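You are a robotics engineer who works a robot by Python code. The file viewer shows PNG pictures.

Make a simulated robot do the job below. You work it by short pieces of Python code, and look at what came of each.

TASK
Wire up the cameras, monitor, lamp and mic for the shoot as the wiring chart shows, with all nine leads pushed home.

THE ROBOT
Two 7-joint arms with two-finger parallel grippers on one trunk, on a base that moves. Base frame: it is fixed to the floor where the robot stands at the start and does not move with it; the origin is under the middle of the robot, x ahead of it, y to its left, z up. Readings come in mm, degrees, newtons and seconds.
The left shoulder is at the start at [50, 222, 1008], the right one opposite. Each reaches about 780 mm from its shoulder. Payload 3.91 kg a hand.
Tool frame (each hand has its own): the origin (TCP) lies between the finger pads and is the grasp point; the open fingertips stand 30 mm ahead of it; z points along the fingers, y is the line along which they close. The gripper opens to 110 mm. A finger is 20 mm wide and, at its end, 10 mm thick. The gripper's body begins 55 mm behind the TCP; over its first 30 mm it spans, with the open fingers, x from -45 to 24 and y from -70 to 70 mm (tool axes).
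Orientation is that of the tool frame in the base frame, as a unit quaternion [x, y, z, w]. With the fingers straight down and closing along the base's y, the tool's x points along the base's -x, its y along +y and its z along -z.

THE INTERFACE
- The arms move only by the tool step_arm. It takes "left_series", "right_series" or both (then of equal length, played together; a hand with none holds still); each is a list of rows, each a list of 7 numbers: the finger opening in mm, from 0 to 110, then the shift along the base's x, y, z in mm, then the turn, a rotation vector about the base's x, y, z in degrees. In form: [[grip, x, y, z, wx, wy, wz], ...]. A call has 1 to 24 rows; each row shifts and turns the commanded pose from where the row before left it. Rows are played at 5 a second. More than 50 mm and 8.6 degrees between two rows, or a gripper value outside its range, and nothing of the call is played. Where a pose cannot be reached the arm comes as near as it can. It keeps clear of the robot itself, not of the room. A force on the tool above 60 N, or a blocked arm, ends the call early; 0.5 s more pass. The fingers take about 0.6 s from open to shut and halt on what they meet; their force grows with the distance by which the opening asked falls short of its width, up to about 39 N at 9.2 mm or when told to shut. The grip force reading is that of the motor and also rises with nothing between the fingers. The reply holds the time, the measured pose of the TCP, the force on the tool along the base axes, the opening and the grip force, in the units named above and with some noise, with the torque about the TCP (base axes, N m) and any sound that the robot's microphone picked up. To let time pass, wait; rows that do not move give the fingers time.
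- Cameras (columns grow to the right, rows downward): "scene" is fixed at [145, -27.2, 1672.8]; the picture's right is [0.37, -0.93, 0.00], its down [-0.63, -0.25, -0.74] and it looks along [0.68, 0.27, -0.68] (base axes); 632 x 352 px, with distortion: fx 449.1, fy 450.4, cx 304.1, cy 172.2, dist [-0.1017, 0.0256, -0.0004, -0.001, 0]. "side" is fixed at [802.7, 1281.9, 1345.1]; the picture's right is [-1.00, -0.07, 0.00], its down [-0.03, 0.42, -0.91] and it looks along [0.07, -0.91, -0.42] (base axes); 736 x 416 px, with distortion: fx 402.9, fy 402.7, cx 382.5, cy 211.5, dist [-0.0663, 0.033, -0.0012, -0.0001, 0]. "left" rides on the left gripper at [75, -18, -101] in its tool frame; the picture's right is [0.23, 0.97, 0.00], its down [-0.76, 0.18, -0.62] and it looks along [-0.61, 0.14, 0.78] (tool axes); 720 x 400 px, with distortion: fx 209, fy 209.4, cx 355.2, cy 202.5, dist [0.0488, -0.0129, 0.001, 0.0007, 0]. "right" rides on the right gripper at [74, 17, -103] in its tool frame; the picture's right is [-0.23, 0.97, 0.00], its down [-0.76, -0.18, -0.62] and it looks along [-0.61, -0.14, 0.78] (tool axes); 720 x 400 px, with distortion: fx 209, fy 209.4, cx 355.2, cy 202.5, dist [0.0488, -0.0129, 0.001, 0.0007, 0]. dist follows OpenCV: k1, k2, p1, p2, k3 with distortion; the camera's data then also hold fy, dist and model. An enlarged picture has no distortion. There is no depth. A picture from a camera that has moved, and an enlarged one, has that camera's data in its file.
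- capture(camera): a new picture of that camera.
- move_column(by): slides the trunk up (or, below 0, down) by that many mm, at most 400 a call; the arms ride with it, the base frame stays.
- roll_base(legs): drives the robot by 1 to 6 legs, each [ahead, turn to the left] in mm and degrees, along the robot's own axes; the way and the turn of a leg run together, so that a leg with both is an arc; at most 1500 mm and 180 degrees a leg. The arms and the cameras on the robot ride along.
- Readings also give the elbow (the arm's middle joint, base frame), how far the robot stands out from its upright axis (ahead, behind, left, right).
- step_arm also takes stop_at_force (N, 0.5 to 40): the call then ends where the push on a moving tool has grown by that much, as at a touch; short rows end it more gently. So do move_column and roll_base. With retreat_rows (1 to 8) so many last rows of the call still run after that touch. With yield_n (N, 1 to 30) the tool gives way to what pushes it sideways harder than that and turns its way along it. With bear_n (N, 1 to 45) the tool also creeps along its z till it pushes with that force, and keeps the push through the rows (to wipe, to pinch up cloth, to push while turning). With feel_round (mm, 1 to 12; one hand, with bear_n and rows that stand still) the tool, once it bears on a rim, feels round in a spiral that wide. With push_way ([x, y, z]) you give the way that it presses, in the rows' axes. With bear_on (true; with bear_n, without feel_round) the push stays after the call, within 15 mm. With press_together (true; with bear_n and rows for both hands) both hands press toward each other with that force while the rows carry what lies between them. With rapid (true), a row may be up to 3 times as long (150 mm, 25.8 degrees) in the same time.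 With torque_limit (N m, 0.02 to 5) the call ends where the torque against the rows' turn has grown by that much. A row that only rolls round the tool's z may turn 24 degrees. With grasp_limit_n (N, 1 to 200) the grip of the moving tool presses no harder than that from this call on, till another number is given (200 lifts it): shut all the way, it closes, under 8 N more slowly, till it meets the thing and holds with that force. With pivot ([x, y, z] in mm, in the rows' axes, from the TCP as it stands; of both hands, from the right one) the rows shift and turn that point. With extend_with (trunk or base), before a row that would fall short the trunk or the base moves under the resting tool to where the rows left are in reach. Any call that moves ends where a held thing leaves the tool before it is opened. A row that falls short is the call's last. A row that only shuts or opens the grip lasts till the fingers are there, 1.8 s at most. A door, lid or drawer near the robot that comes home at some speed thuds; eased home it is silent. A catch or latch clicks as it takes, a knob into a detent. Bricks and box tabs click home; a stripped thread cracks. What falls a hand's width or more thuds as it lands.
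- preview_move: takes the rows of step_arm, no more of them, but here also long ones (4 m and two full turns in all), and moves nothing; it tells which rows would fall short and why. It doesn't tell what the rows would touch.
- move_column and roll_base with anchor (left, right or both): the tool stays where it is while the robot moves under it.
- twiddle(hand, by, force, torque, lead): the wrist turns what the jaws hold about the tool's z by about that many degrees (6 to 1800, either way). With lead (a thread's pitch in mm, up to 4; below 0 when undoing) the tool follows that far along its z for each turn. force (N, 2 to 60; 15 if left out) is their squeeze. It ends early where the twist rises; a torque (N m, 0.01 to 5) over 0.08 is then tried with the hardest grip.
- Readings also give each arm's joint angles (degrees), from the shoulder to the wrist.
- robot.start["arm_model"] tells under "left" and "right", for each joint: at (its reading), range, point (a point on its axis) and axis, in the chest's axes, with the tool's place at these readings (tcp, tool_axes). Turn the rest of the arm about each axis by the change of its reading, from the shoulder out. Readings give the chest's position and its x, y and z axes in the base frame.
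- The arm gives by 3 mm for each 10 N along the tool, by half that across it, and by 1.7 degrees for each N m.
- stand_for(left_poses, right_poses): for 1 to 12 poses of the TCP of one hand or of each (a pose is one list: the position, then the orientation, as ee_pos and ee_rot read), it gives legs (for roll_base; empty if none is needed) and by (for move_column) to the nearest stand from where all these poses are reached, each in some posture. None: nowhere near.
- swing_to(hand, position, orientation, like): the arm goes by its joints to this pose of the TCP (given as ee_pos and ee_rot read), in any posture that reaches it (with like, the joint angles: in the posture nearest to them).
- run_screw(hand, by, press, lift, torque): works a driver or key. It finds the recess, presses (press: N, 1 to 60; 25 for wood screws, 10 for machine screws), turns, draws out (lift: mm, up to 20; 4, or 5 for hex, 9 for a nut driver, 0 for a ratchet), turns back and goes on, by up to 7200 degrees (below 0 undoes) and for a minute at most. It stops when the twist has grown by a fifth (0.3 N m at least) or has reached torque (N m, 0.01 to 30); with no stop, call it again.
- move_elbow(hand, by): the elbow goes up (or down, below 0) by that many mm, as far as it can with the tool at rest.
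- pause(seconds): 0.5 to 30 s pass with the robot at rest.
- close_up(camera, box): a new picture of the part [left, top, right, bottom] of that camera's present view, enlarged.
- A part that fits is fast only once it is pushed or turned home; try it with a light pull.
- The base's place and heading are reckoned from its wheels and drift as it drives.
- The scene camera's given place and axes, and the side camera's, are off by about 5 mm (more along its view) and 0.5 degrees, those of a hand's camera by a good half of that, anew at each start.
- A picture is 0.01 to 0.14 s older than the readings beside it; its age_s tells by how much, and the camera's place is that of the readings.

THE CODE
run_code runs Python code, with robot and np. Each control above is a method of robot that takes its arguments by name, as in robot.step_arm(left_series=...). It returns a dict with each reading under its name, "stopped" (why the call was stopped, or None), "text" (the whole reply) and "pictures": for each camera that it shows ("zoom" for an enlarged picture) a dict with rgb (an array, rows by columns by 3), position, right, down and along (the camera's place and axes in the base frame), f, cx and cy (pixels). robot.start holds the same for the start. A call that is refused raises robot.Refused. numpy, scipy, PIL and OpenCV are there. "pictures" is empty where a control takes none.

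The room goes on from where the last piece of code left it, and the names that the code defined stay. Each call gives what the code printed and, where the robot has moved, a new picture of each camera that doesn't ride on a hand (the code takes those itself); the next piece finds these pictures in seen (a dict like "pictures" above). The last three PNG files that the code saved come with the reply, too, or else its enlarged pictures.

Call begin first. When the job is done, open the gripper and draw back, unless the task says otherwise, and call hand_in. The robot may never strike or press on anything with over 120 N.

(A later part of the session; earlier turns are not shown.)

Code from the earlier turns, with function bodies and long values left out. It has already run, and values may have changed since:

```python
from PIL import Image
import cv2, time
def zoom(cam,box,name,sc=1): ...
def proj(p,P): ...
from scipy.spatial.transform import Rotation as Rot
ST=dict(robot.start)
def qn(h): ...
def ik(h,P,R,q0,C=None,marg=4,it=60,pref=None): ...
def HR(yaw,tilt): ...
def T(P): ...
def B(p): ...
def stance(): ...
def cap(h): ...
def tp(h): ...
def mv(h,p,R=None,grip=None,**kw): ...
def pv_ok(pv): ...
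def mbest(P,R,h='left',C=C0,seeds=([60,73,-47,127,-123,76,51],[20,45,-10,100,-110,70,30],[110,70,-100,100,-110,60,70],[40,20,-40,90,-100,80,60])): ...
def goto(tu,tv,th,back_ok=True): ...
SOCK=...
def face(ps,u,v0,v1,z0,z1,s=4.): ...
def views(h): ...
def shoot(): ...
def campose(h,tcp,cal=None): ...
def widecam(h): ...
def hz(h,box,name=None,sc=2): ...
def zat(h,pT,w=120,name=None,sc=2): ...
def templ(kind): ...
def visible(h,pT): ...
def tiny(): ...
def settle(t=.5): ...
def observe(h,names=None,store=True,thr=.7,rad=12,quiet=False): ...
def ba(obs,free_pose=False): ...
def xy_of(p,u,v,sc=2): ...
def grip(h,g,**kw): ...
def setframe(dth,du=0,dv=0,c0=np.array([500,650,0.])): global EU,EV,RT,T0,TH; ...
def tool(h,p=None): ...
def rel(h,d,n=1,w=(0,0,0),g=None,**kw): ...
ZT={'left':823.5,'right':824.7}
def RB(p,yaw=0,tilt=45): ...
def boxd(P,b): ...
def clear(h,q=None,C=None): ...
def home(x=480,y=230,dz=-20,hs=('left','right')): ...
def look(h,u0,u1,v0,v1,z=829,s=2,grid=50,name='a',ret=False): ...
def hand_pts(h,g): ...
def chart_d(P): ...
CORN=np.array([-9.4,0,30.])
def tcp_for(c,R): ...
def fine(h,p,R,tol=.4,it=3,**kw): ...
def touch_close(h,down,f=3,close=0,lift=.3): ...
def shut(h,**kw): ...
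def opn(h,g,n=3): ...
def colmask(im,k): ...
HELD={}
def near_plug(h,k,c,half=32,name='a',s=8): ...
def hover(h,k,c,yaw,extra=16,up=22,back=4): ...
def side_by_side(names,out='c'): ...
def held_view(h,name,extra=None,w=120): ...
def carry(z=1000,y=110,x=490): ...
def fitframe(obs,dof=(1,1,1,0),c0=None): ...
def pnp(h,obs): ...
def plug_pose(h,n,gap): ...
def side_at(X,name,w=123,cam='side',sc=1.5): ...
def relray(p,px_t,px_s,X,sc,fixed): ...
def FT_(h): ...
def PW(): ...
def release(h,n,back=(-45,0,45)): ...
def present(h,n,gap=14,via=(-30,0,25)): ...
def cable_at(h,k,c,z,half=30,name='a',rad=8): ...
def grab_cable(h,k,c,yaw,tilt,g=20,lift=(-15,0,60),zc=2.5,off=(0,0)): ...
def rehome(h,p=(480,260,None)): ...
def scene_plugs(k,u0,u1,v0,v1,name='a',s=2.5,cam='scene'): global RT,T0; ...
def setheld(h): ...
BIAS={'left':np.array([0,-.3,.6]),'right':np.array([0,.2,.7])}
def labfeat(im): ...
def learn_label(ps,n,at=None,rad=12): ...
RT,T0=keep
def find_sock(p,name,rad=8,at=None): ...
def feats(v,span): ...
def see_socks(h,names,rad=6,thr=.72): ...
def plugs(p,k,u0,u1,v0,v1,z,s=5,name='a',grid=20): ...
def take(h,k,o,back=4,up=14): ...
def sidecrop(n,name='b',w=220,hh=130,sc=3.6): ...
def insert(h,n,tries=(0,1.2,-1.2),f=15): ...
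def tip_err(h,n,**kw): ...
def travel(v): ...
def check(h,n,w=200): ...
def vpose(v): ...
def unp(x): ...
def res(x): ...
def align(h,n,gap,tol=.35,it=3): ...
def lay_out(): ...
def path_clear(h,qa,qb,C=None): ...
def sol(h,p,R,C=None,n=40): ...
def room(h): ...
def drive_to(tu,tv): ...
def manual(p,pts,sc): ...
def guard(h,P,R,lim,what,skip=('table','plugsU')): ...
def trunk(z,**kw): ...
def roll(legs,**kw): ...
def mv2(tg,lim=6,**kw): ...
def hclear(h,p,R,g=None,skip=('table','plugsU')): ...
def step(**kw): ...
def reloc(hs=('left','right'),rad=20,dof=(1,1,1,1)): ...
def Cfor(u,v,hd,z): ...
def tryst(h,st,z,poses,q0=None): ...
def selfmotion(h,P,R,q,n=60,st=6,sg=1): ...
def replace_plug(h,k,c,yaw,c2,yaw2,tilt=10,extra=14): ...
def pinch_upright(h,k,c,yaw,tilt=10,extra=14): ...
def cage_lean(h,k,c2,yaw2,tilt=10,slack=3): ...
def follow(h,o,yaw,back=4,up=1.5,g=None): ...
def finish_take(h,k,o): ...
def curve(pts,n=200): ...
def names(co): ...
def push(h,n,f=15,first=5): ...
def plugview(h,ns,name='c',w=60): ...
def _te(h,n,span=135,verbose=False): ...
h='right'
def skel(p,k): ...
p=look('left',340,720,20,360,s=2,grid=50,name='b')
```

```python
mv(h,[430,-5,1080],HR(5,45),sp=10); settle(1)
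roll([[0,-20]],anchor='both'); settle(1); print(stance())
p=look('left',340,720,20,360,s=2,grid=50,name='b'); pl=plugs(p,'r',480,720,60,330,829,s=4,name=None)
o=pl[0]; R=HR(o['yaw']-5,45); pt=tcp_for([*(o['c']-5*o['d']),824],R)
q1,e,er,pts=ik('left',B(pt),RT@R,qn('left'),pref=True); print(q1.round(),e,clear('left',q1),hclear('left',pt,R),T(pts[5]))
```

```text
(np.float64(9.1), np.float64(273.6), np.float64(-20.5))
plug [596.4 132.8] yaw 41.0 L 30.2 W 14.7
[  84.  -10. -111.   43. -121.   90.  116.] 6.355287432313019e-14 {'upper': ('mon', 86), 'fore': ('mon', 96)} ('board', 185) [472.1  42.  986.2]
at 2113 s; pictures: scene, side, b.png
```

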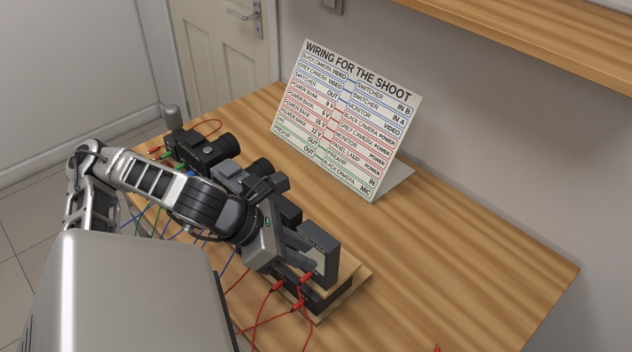

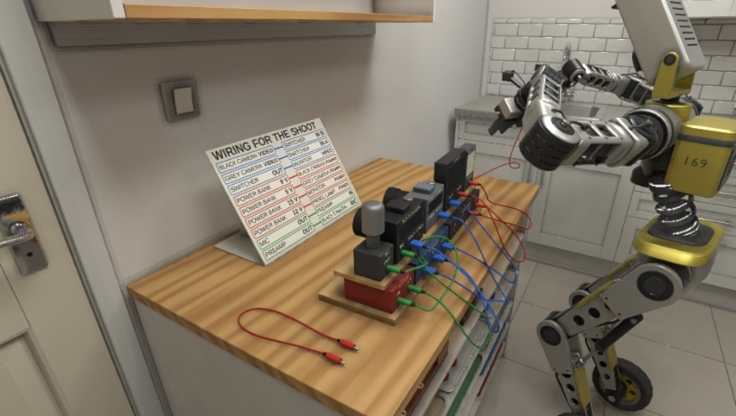

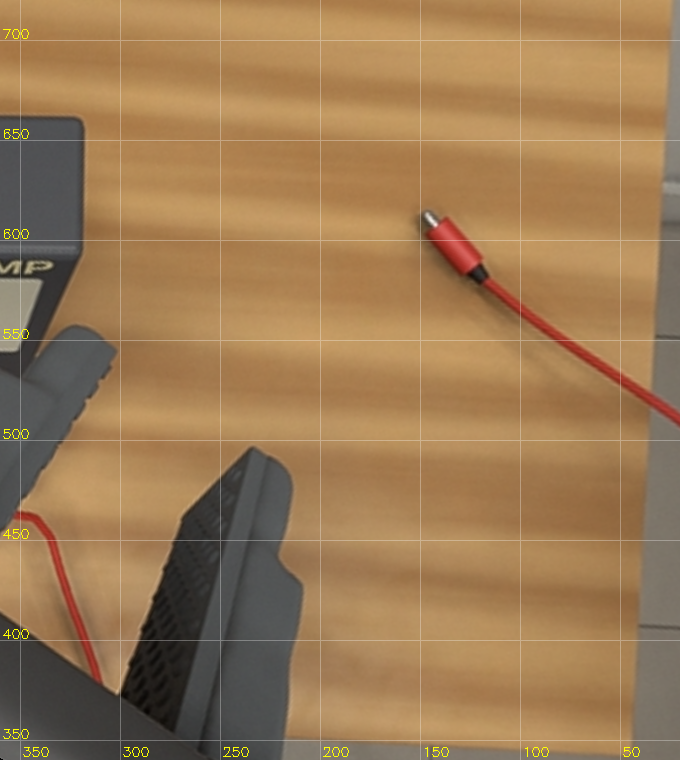

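```python
roll([[32,0]],anchor='both'); mv(h,[430,-5,1030],sp=8); settle(1); print(stance())
p=look('left',340,720,20,360,s=2,grid=50,name='b'); pl=plugs(p,'r',480,720,60,330,829,s=4,name=None)
o=pl[0]; R=HR(o['yaw']-8,8); pt=tcp_for([*(o['c']-9*o['d']),824],R)
q1,e,er,pts=ik('left',B(pt),RT@R,qn('left'),pref=True); print(q1.round(),e,clear('left',q1),hclear('left',pt,R),T(pts[5]))
```

```text
(np.float64(21.3), np.float64(272.1), np.float64(-20.2))
plug [596.3 132.3] yaw 41.2 L 30.4 W 14.7
[ 86.   4. -99.  46. -95.  82.  97.] 3.5979010423182454e-13 {'upper': ('mon', 33), 'fore': ('mon', 28)} ('shelf', 158) [ 571.7  114.7 1043.2]
at 2117 s; pictures: scene, side, b.png
```

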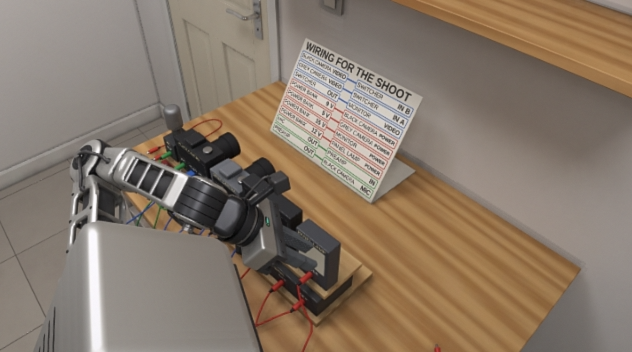

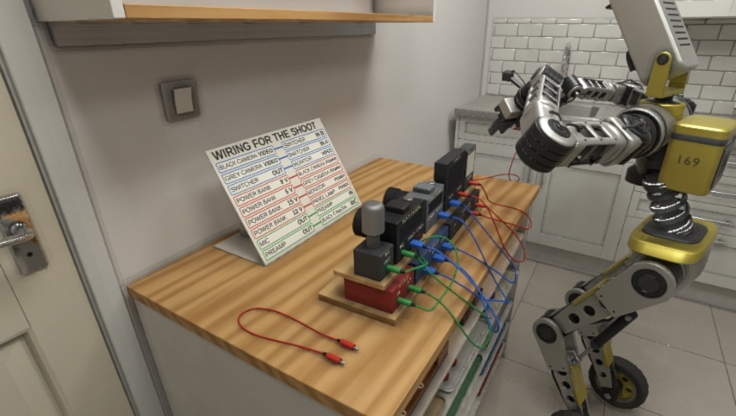

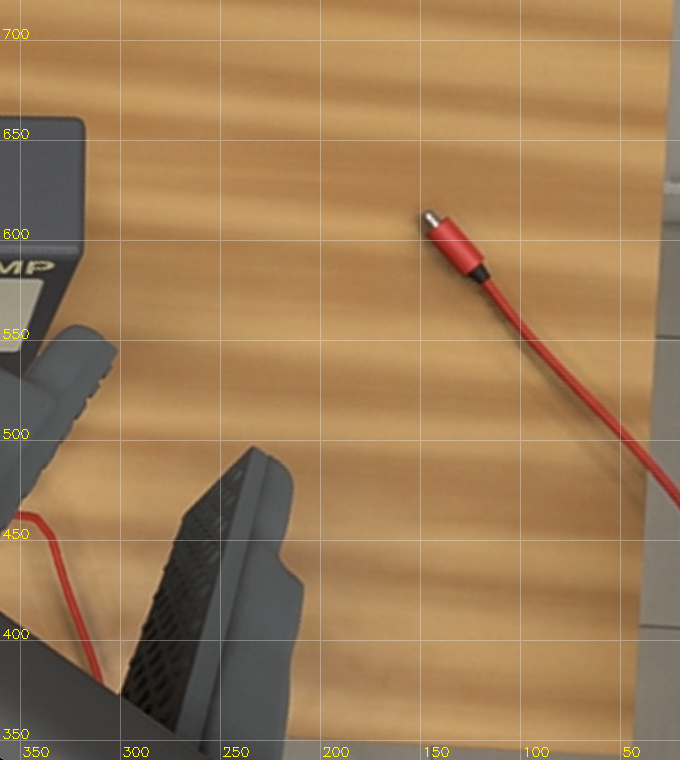

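```python
trunk(1160,anchor='both'); print(clear('left'),qn('left'))
mv('left',[500,230,1060],HR(0,30),grip=26,sp=15); print(clear('left'))
mv('left',[570,140,980],HR(25,12),sp=15); print(clear('left'),qn('left')); settle()
p=look('left',500,700,40,240,s=3,grid=20,name='b'); pl=plugs(p,'r',500,700,60,240,829,s=4,name=None)
```

```text
{'upper': ('cams', 198), 'fore': ('mon', 188)} [124.8  82.8 -92.4 143.7 -94.5  74.7  49.7]
{'upper': ('mon', 139), 'fore': ('mon', 149)}
{'upper': ('mon', 82), 'fore': ('mon', 82)} [101.1  10.4 -99.3  64.  -88.8  90.4  97.9]
plug [600.3 136. ] yaw 41.4 L 28.9 W 11.5
at 2123 s; pictures: scene, side, b.png
```

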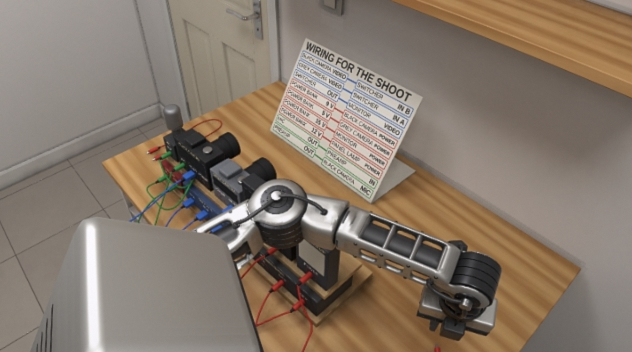

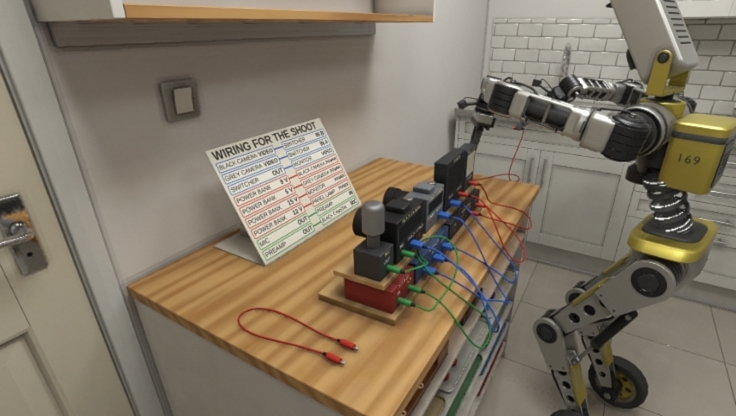

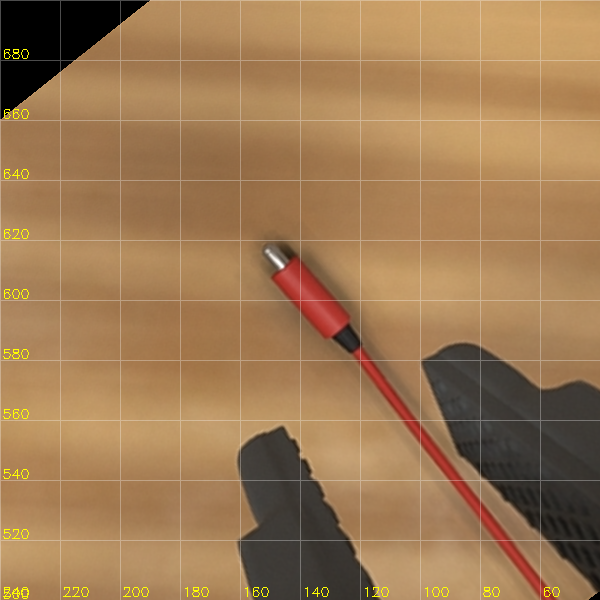

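```python
k='r'; hh='left'; yaw=38; tilt=20; c=pl[0]['c']
R=HR(yaw,tilt); d=np.array([np.cos(np.radians(yaw)),np.sin(np.radians(yaw))])
pt=tcp_for([*(c-8*d),ZT[hh]+25],R)
mv(hh,pt+[0,0,40],R,sp=12,stop_at_force=8); print(clear(hh),qn(hh))
mv(hh,pt,R,sp=12,stop_at_force=8); settle(); cl=clear(hh); print(cl,qn(hh))
o,_=near_plug(hh,k,c)
if min(a[1] for a in cl.values())>28:
    fine(hh,tcp_for([*(o['c']-8*d),ZT[hh]+14],R),R,tol=.8,it=2)
    touch_close(hh,20); print(clear(hh)); rel(hh,[0,0,.6],1); shut(hh); rel(hh,[0,0,20],2)
    held=zat(hh,tp(hh)[0]-[0,0,25],w=160,name='b',sc=1)
```

```text
{'upper': ('mon', 63), 'fore': ('mon', 66)} [  95.1    1.9 -105.4   51.9  -95.5   87.4  108.4]
{'upper': ('mon', 50), 'fore': ('mon', 53)} [  91.4    1.5 -107.1   51.6  -97.6   83.8  109.9]
plug [600.9 135.5] yaw 41.8 L 28.7 W 11.7
touch corner [595.3 128.6 821.9] F [-0.1, -0.4, 0.0]
{'upper': ('mon', 43), 'fore': ('mon', 47)}
gap 10.4 gripF 39.0 F [0.9, -0.2, 0.5]
at 2137 s; pictures: scene, side, a.png, b.png
```

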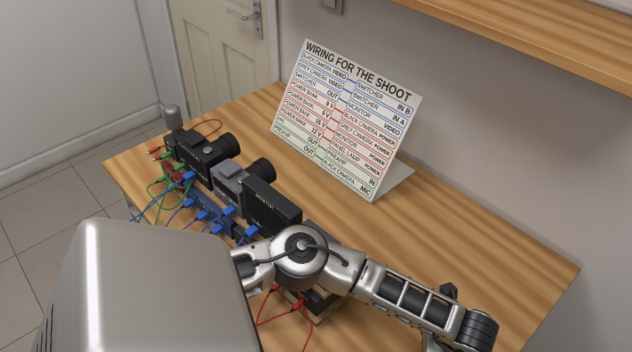

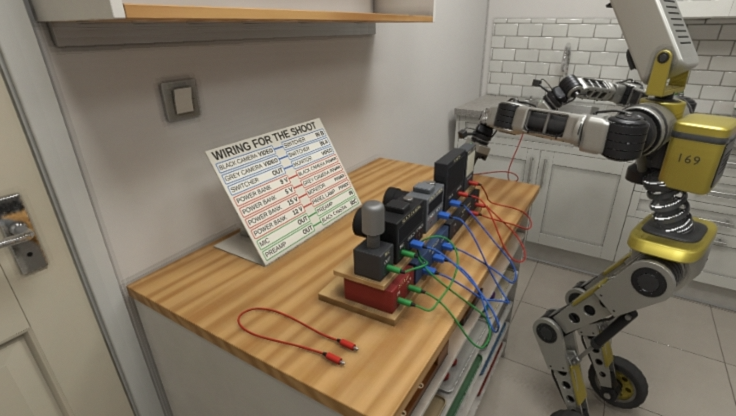

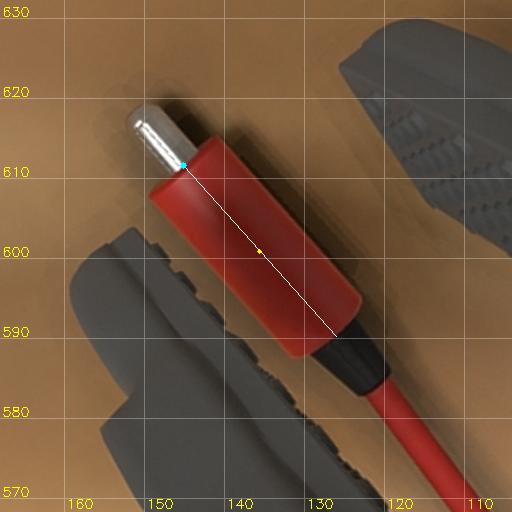

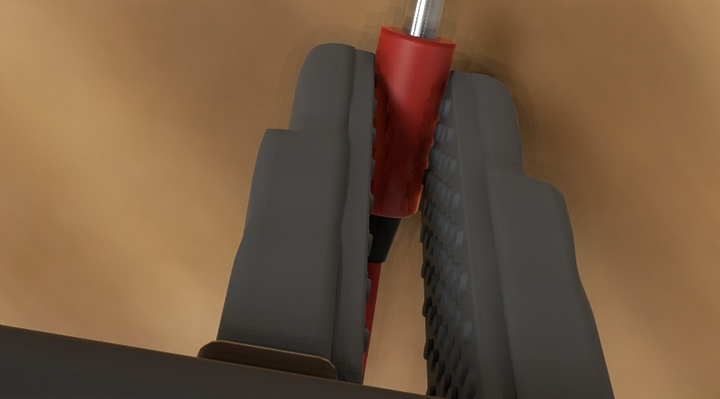

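```python
mv(h,[445,15,1000],sp=8)
o=cage_lean('left','r',[555,195],-3,tilt=20,slack=4); print(clear('left'))
```

```text
NO TOUCH corner [551.7 192.6 822. ] F [-0.4, 0.5, 0.1]
plug [569.2 195.4] yaw 24.5 L 29.8 W 10.1
corner [555.  191.6 824.7]
{'upper': ('mon', 40), 'fore': ('mon', 33)}
at 2150 s; pictures: scene, side, b.png
```

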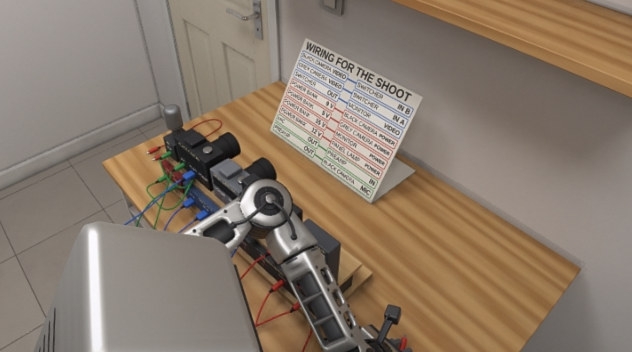

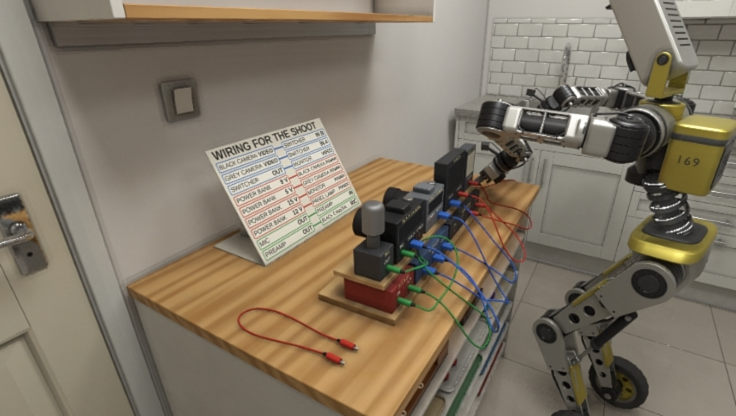

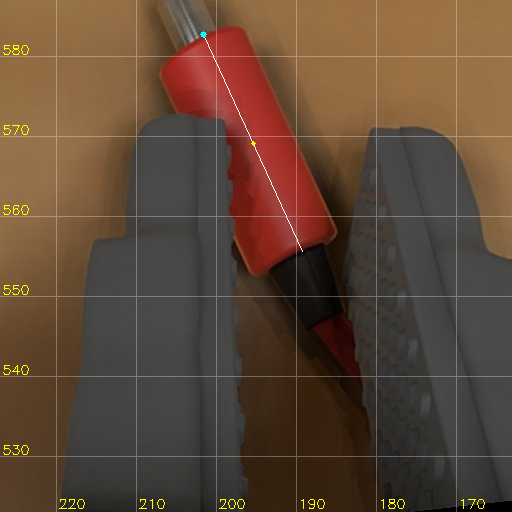

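```python
HELDK='r'
mv(h,[450,-5,1000],sp=8)
o,_=near_plug('left','r',o['c'],name='a')
o=follow('left',o,14,back=4,g=20); print(clear('left'))
```

```text
plug [569.2 195.5] yaw 24.3 L 29.7 W 9.9
plug [568.8 197.1] yaw 43.6 L 27.0 W 12.1
corner [565.  194.1 826. ] yaw 14
{'upper': ('mon', 32), 'fore': ('mon', 29)}
at 2156 s; pictures: scene, side, a.png, b.png
```

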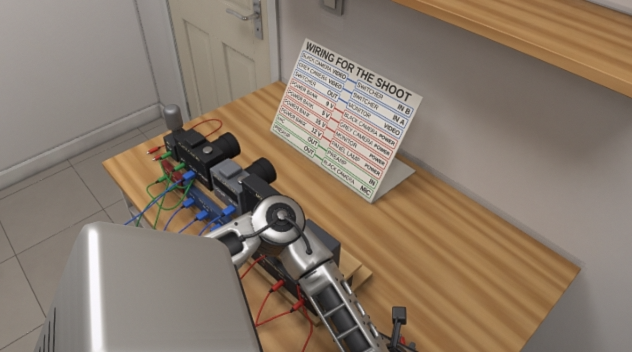

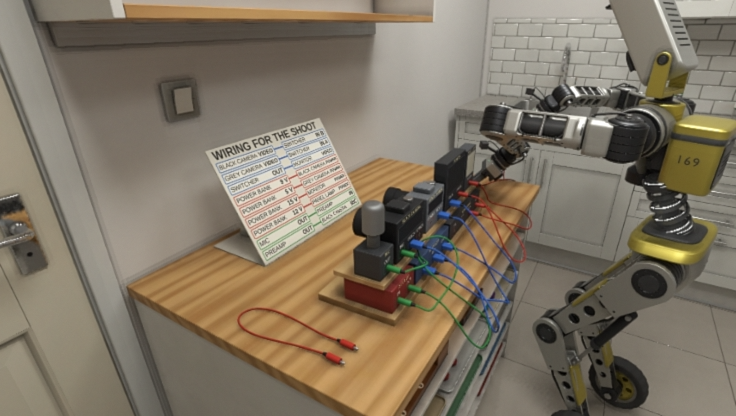

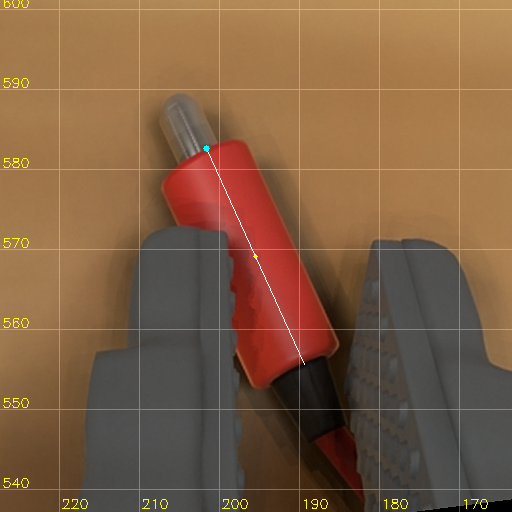

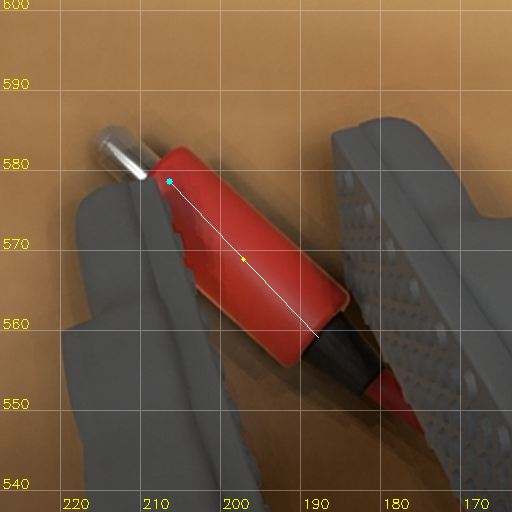

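```python
touch_close('left',6); opn('left',16); settle(); opn('left',13); settle()
o,_=near_plug('left','r',o['c'],name='a'); P,R=tool('left'); print('corner',(P+R@CORN).round(1),ST['left_finger_gap'])
```

```text
touch corner [564.5 192.9 823.1] F [0.2, 0.2, 0.8]
plug [574.2 196. ] yaw 22.8 L 29.3 W 10.6
corner [565.3 193.  822.7] 12.9
at 2160 s; pictures: scene, side, a.png
```

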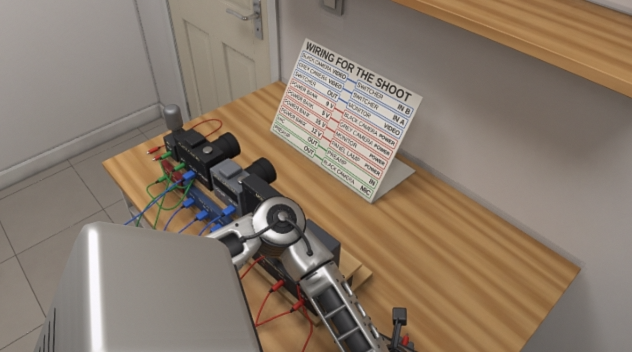

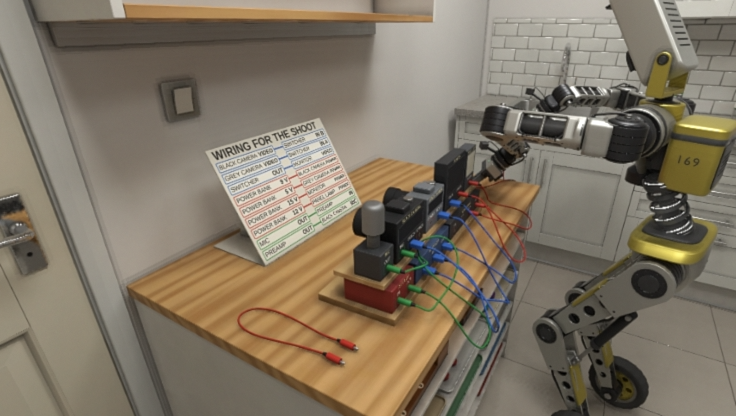

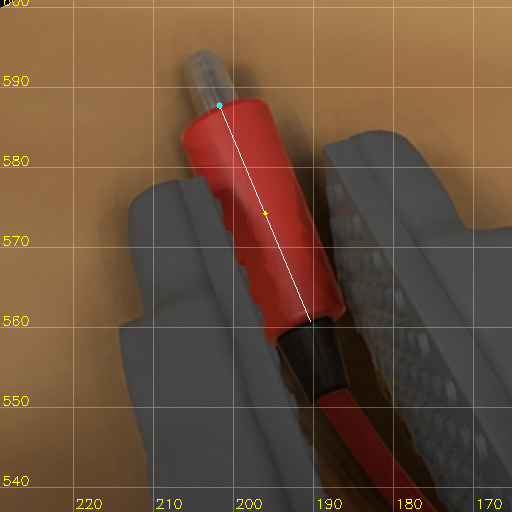

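```python
dd=np.array([np.cos(np.radians(14)),np.sin(np.radians(14)),0])
rel('left',dd*5+[0,0,.7],2); settle(); o,_=near_plug('left','r',o['c'],name='c'); P,R=tool('left'); print('corner',(P+R@CORN).round(1))
o['L']=28.8
finish_take('left','r',o); rel('left',[-8,0,30],3); held_view('left','a')
```

```text
plug [579.4 197.1] yaw 22.2 L 29.4 W 10.7
corner [570.4 194.2 822.8]
touch corner [571.3 193.3 822.9] F [0.6, -0.4, -0.6]
gap 10.6 gripF 35.2 F [-1.5, -0.4, 2.6]
plug [580.2 195.2] yaw 19.6 L 29.6 W 10.3
in hand: centre [ 2.2  0.5 33.1] corner z 823.0
in-hand height fix -0.0
at 2167 s; pictures: scene, side, c.png, b.png, a.png
```

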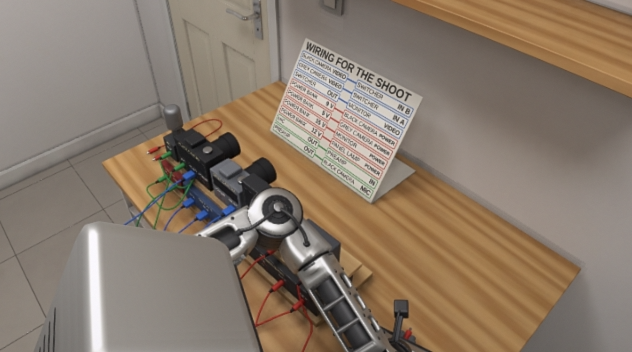

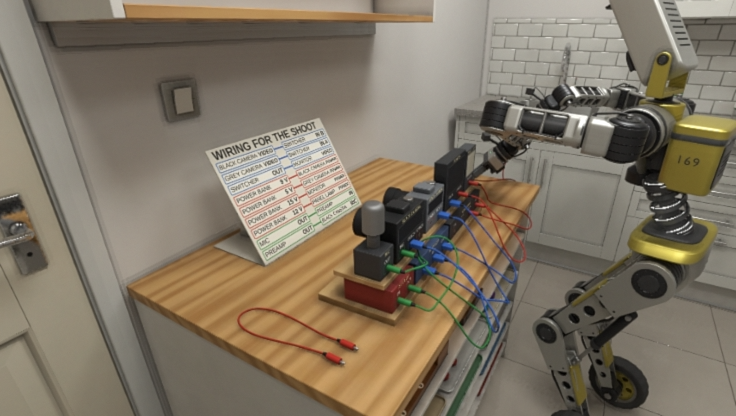

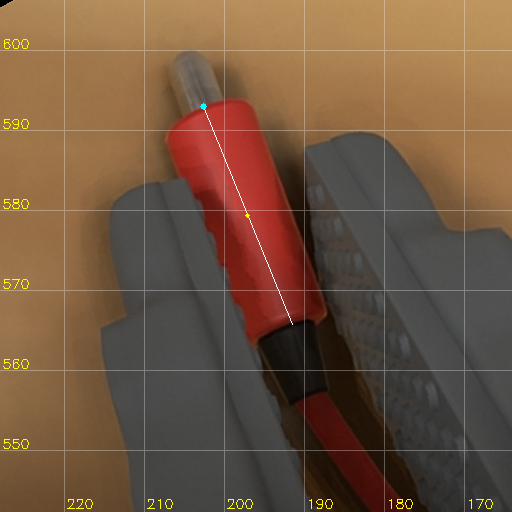

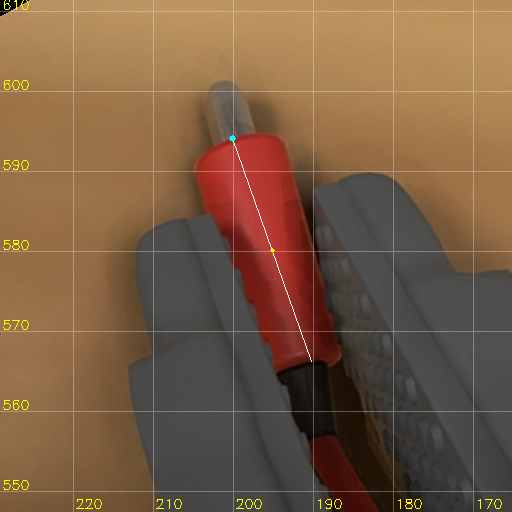

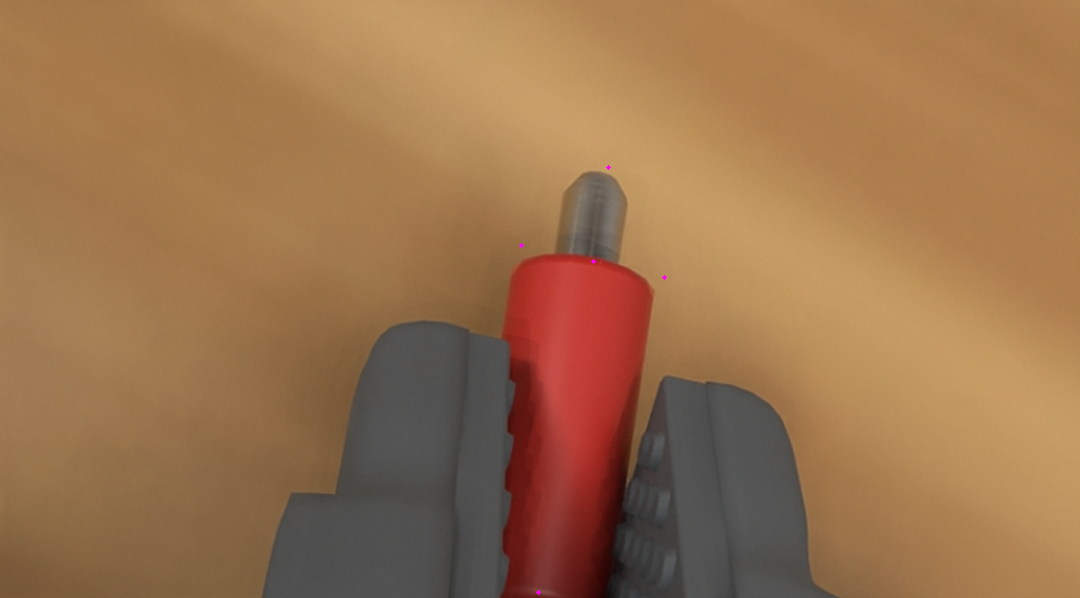

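```python
mv('left',[500,220,980],HR(0,45),sp=12); print(clear('left'))
mv2({'left':([470,270,1080],HR(-20,45)),'right':([490,50,1080],HR(10,45))},sp=12); print(clear('left'),qn('left'))
roll([[0,20.2]],anchor='both'); print(stance(),qn('left'),qn('right'))
trunk(1100,anchor='both')
try: travel(640)
except RuntimeError as ex: print(ex)
print(stance(),tp('left')[0],tp('right')[0])
pr=hz('right',[150,0,570,233],'a',2)
im=np.array(Image.open('a.png'))
for n in ['bc_pow','gc_pow','5V','9V']:
    q=proj(pr,B(np.array(SOCK[n][:3])))*2; cv2.circle(im,(int(q[0]),int(q[1])),4,(255,0,255),-1); cv2.putText(im,n,(int(q[0])+5,int(q[1])),0,.6,(255,255,0),1)
Image.fromarray(im).save('a.png'); zoom('side',[400,160,560,320],'b',1)
```

```text
WARN left off by 5.4
{'upper': ('mon', 98), 'fore': ('mon', 99)}
{'upper': ('mon', 146), 'fore': ('mon', 156)} [ 121.5   49.5  -98.4  133.4 -109.2   83.    85.8]
(np.float64(19.7), np.float64(270.9), np.float64(0.0)) [ 116.7   25.3  -95.9  116.4 -109.5   71.4   78.3] [  98.5   64.5  -77.3  125.  -110.4   76.2   52.2]
stance [-122.3  650.2    0.8]
reloc [-1.92  6.64  1.63  0.12] n 11 good 9
(np.float64(-130.7), np.float64(627.5), np.float64(2.9))
(np.float64(-130.7), np.float64(627.5), np.float64(2.9)) [356.62626414 758.60687054 956.5       ] [367.54051698 542.77728711 956.        ]
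at 2195 s; pictures: scene, side, a.png, b.png
```

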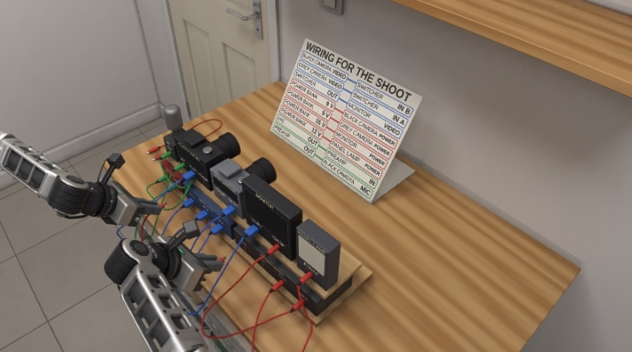

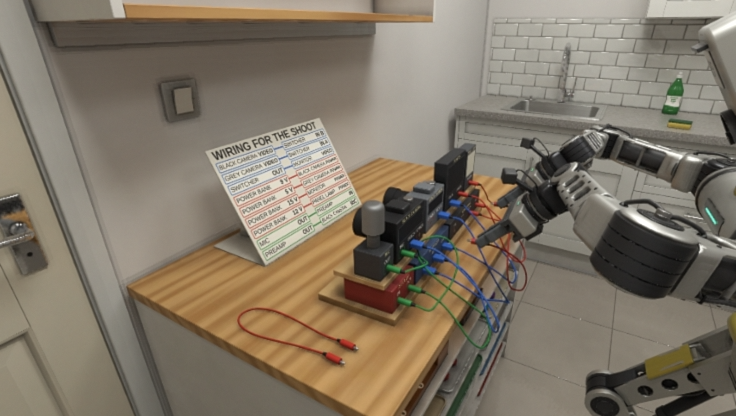

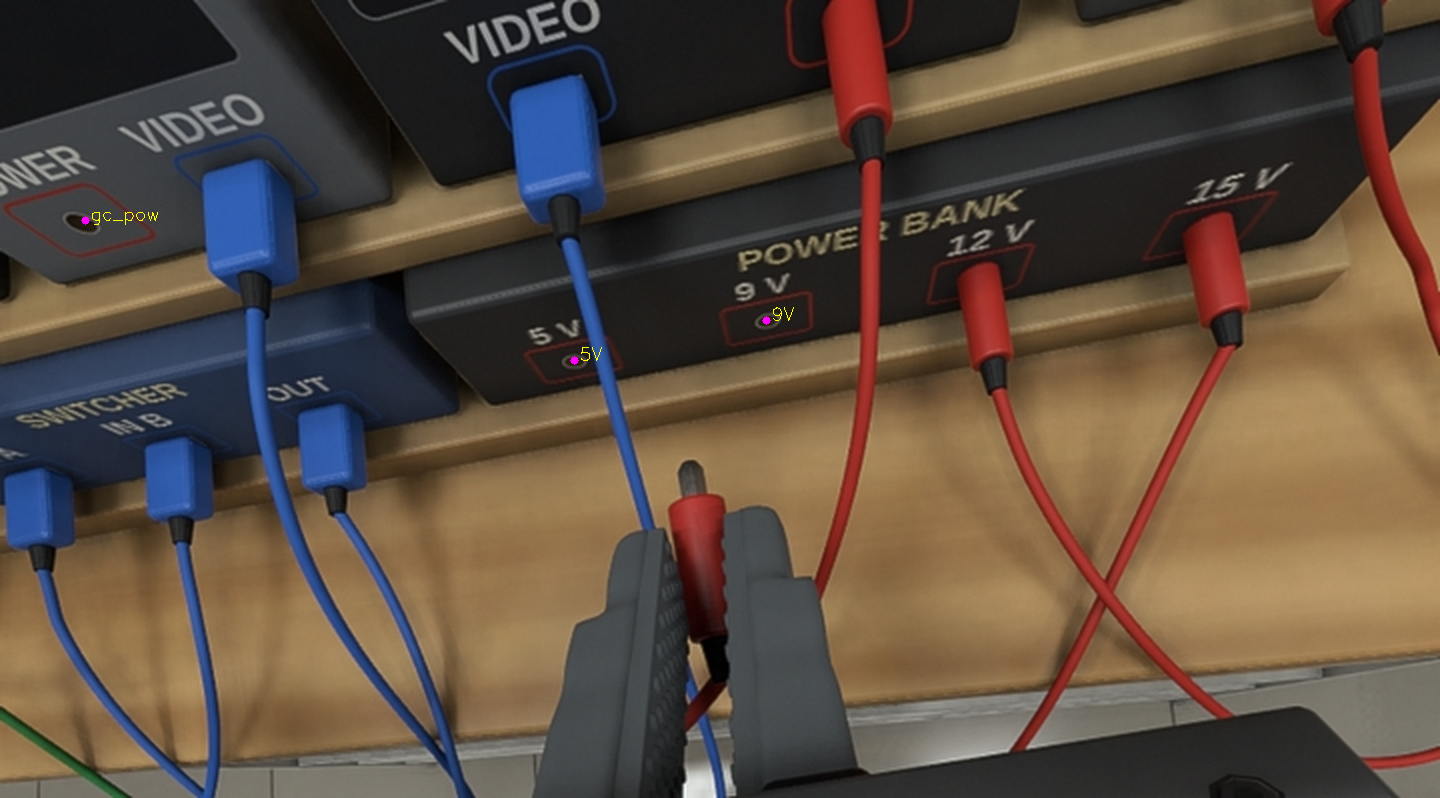

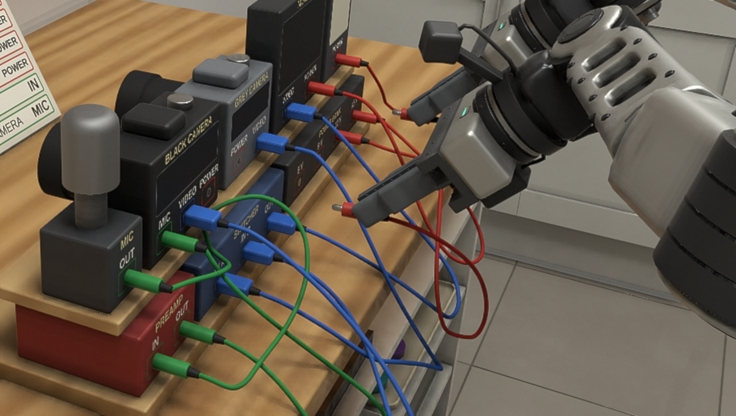

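```python
mv2({'left':([345,810,1000],HR(0,45)),'right':([362,560,1000],HR(0,45))},sp=12)
mv('right',[365,606,990],HR(0,45),sp=12)
BIAS['right'][2]=0.4; BIAS['right'][1]=0.5
p,R=plug_pose('right','5V',20); p=p+[0,16,0]
mv('right',p+[-30,0,30],R,sp=10,stop_at_force=4); mv('right',p,R,sp=10,stop_at_force=4); settle()
e,P,Rm=tip_err('right','5V'); w=Rot.from_matrix(R@Rm.T).as_rotvec(degrees=True)
d=-e-[12,0,0]; d=d-np.cross(np.radians(w),Rm@HELD['right']['tip']); rel('right',d,5,w,stop_at_force=4); settle()
print(align('right','5V',3,tol=.5,it=2)); check('right','5V')
```

```text
tip-socket [-17.44  15.16   3.79] ypr [-0.7 -0.3  0.2] corr [ 2.5 -0.2  0.1] res 0.4 sdz 0.29 n 8 
tip-socket [-12.19   1.11   0.5 ] ypr [-0.1  0.1 -0.1] corr [ 0.4 -0.5  0.1] res 0.39 sdz 0.25 n 8 
tip-socket [-3.36 -1.25 -0.14] ypr [0.  0.1 0.1] corr [ 0.8 -0.7 -0.2] res 0.21 sdz 0.28 n 6 
tip-socket [-2.77  0.95 -0.1 ] ypr [0.1 0.2 0.2] corr [ 1.5 -1.4 -1.8] res 0.51 sdz 0.25 n 7 
[-2.76715743  0.95291765 -0.10085289]
at 2209 s; pictures: scene, side, c.png
```

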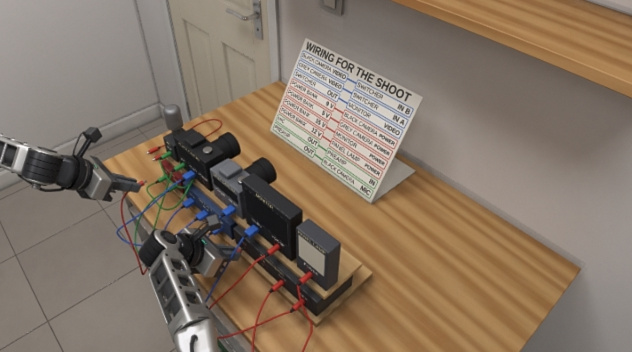

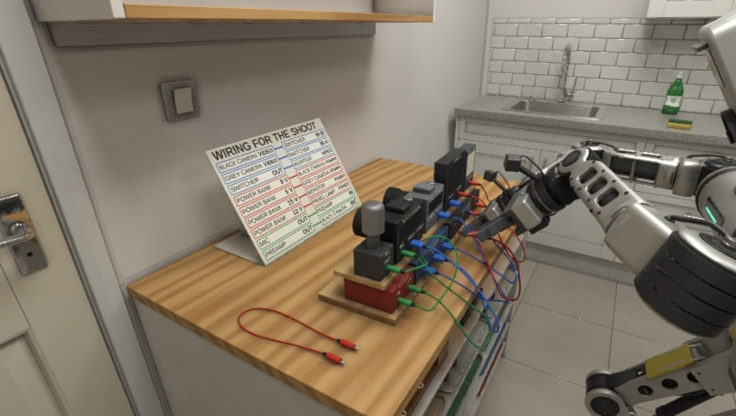

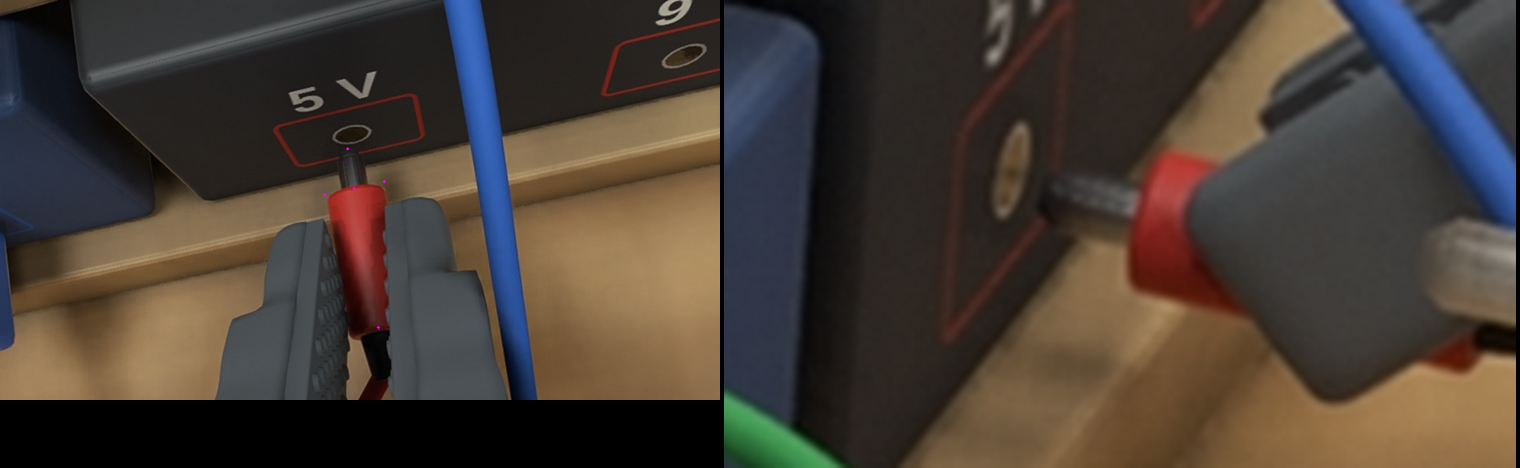

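```python
BIAS['right'][2]=1.4; BIAS['right'][1]=0.7
ok=insert('right','5V'); check('right','5V')
```

```text
tip-socket [-2.72  0.61 -1.15] ypr [0.  0.2 0.1] corr [ 1.5 -1.4 -1.9] res 0.3 sdz 0.25 n 7 
tip-socket [-3.32 -0.14 -0.13] ypr [0.  0.2 0.2] corr [ 0.9 -0.9 -1.1] res 0.42 sdz 0.27 n 7 
tip-socket [ 3.53 -0.5  -0.27] ypr [0.3 0.  0. ] corr [ 1.7 -1.  -0.3] res 0.36 sdz 0.2 n 8 
F [-0.8 -0.4 -0.6]
  > heard: snap
tip-socket [ 9.79 -0.37 -0.26] ypr [ 0.1 -1.  -0.3] corr [ 0.7 -1.9 -0.6] res 0.22 sdz 0.24 n 6 
F [-15.6  -3.3   2.6]
RESULT 5V snap dz 0
at 2217 s; pictures: scene, side, c.png
```

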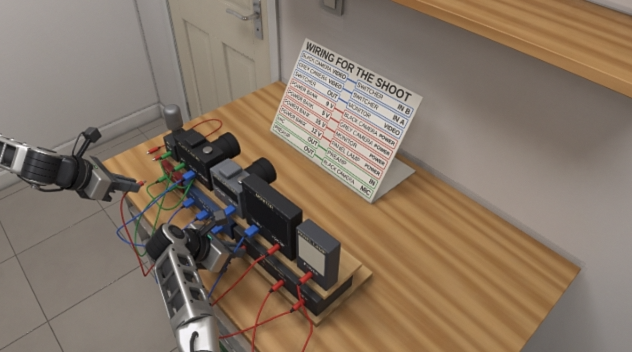

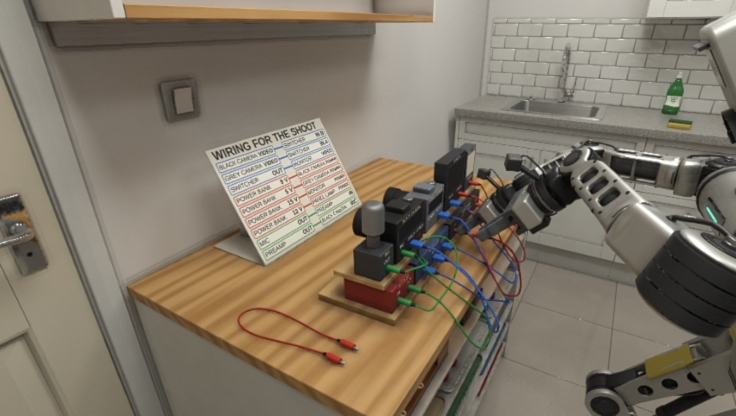

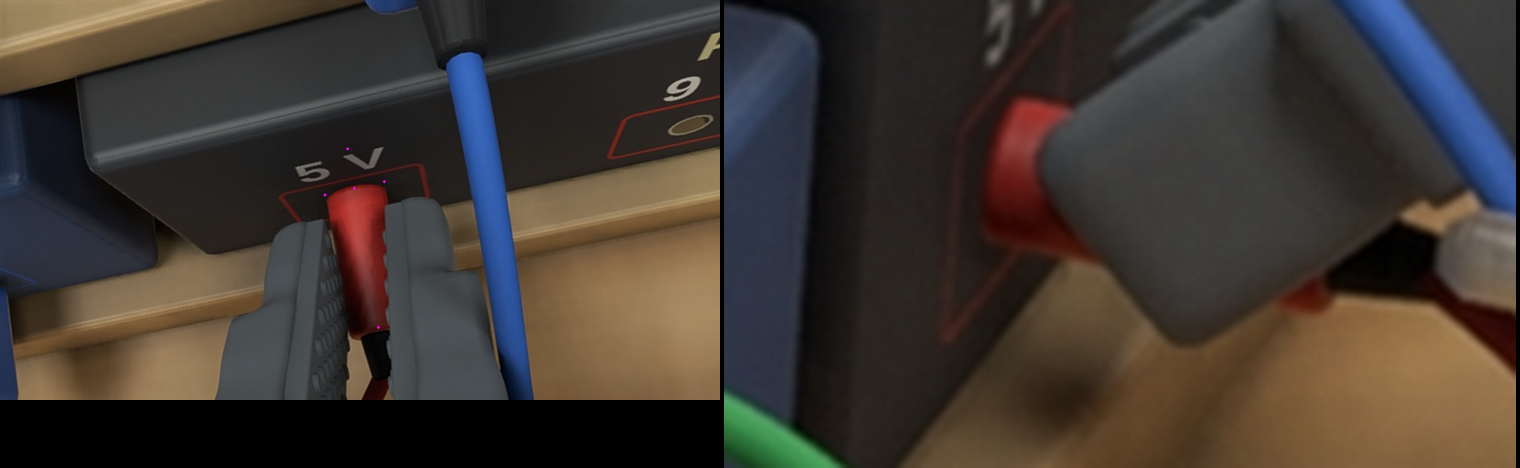

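```python
release('right','5V',back=(-45,6,45)); mv('right',[350,595,1000],HR(0,45),sp=12,stop_at_force=4); mv('right',[340,470,1020],HR(0,45),sp=20)
mv('left',[375,705,1010],HR(0,45),sp=12)
BIAS['left']=np.array([0,-0.8,-0.3])
present('left','gc_pow',gap=18)
print(align('left','gc_pow',3,tol=.5,it=2)); check('left','gc_pow')
```

```text
F before opening [-4.7 -2.2  0. ]
tip-socket [-16.68  -3.73   3.04] ypr [-0.3  0.4 -0.1] corr [-0.   2.2 -1.3] res 0.27 sdz 0.19 n 9 
tip-socket [-4.69  0.07 -2.1 ] ypr [-0.2  0.   0.2] corr [-0.3  1.8  0.4] res 0.33 sdz 0.17 n 8 
tip-socket [-2.15  0.24 -0.01] ypr [-0.1 -0.1  0.4] corr [-1.1  2.3 -1.2] res 0.25 sdz 0.25 n 7 
[-2.148777    0.24144027 -0.01204128]
at 2238 s; pictures: scene, side, c.png
```

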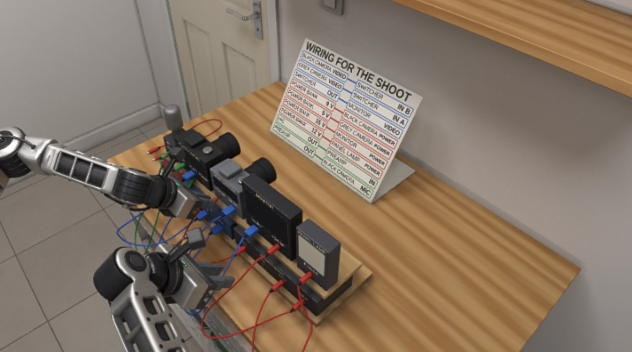

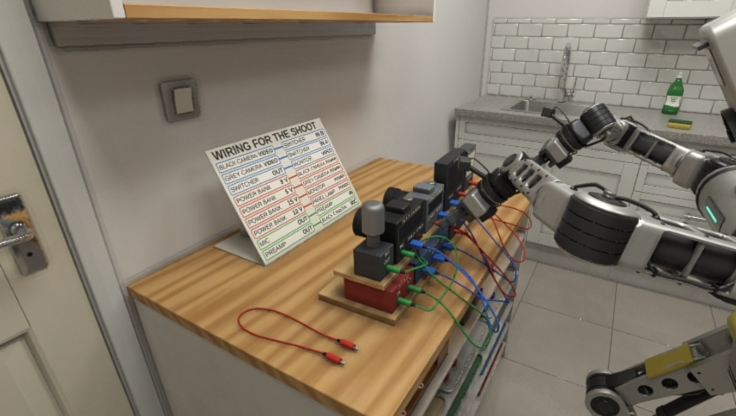

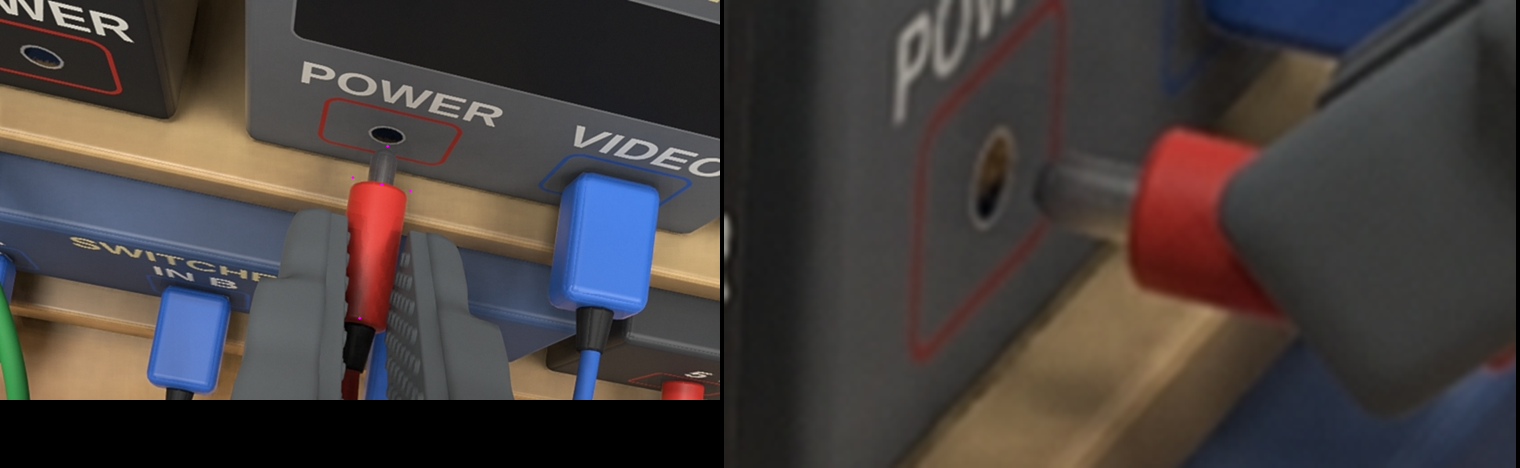

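```python
ok=insert('left','gc_pow'); check('left','gc_pow')
```

```text
tip-socket [-2.21  0.23 -0.03] ypr [-0.1 -0.1  0.4] corr [-1.2  2.3 -1.1] res 0.25 sdz 0.23 n 7 
tip-socket [4.46 0.33 0.19] ypr [ 0.1 -0.4  0.6] corr [-1.1  1.  -1.5] res 0.26 sdz 0.3 n 5 
F [ 0.2 -0.5 -0.8]
  > heard: snap
(last correction kept)
tip-socket [11.68 -0.33  0.76] ypr [ 0.2 -1.2  0.8] corr [-1.1  1.  -1.5] res 0 sdz 0.0 n 1 
F [-17.1   2.9  -1.6]
RESULT gc_pow snap dz 0
at 2245 s; pictures: scene, side, c.png
```

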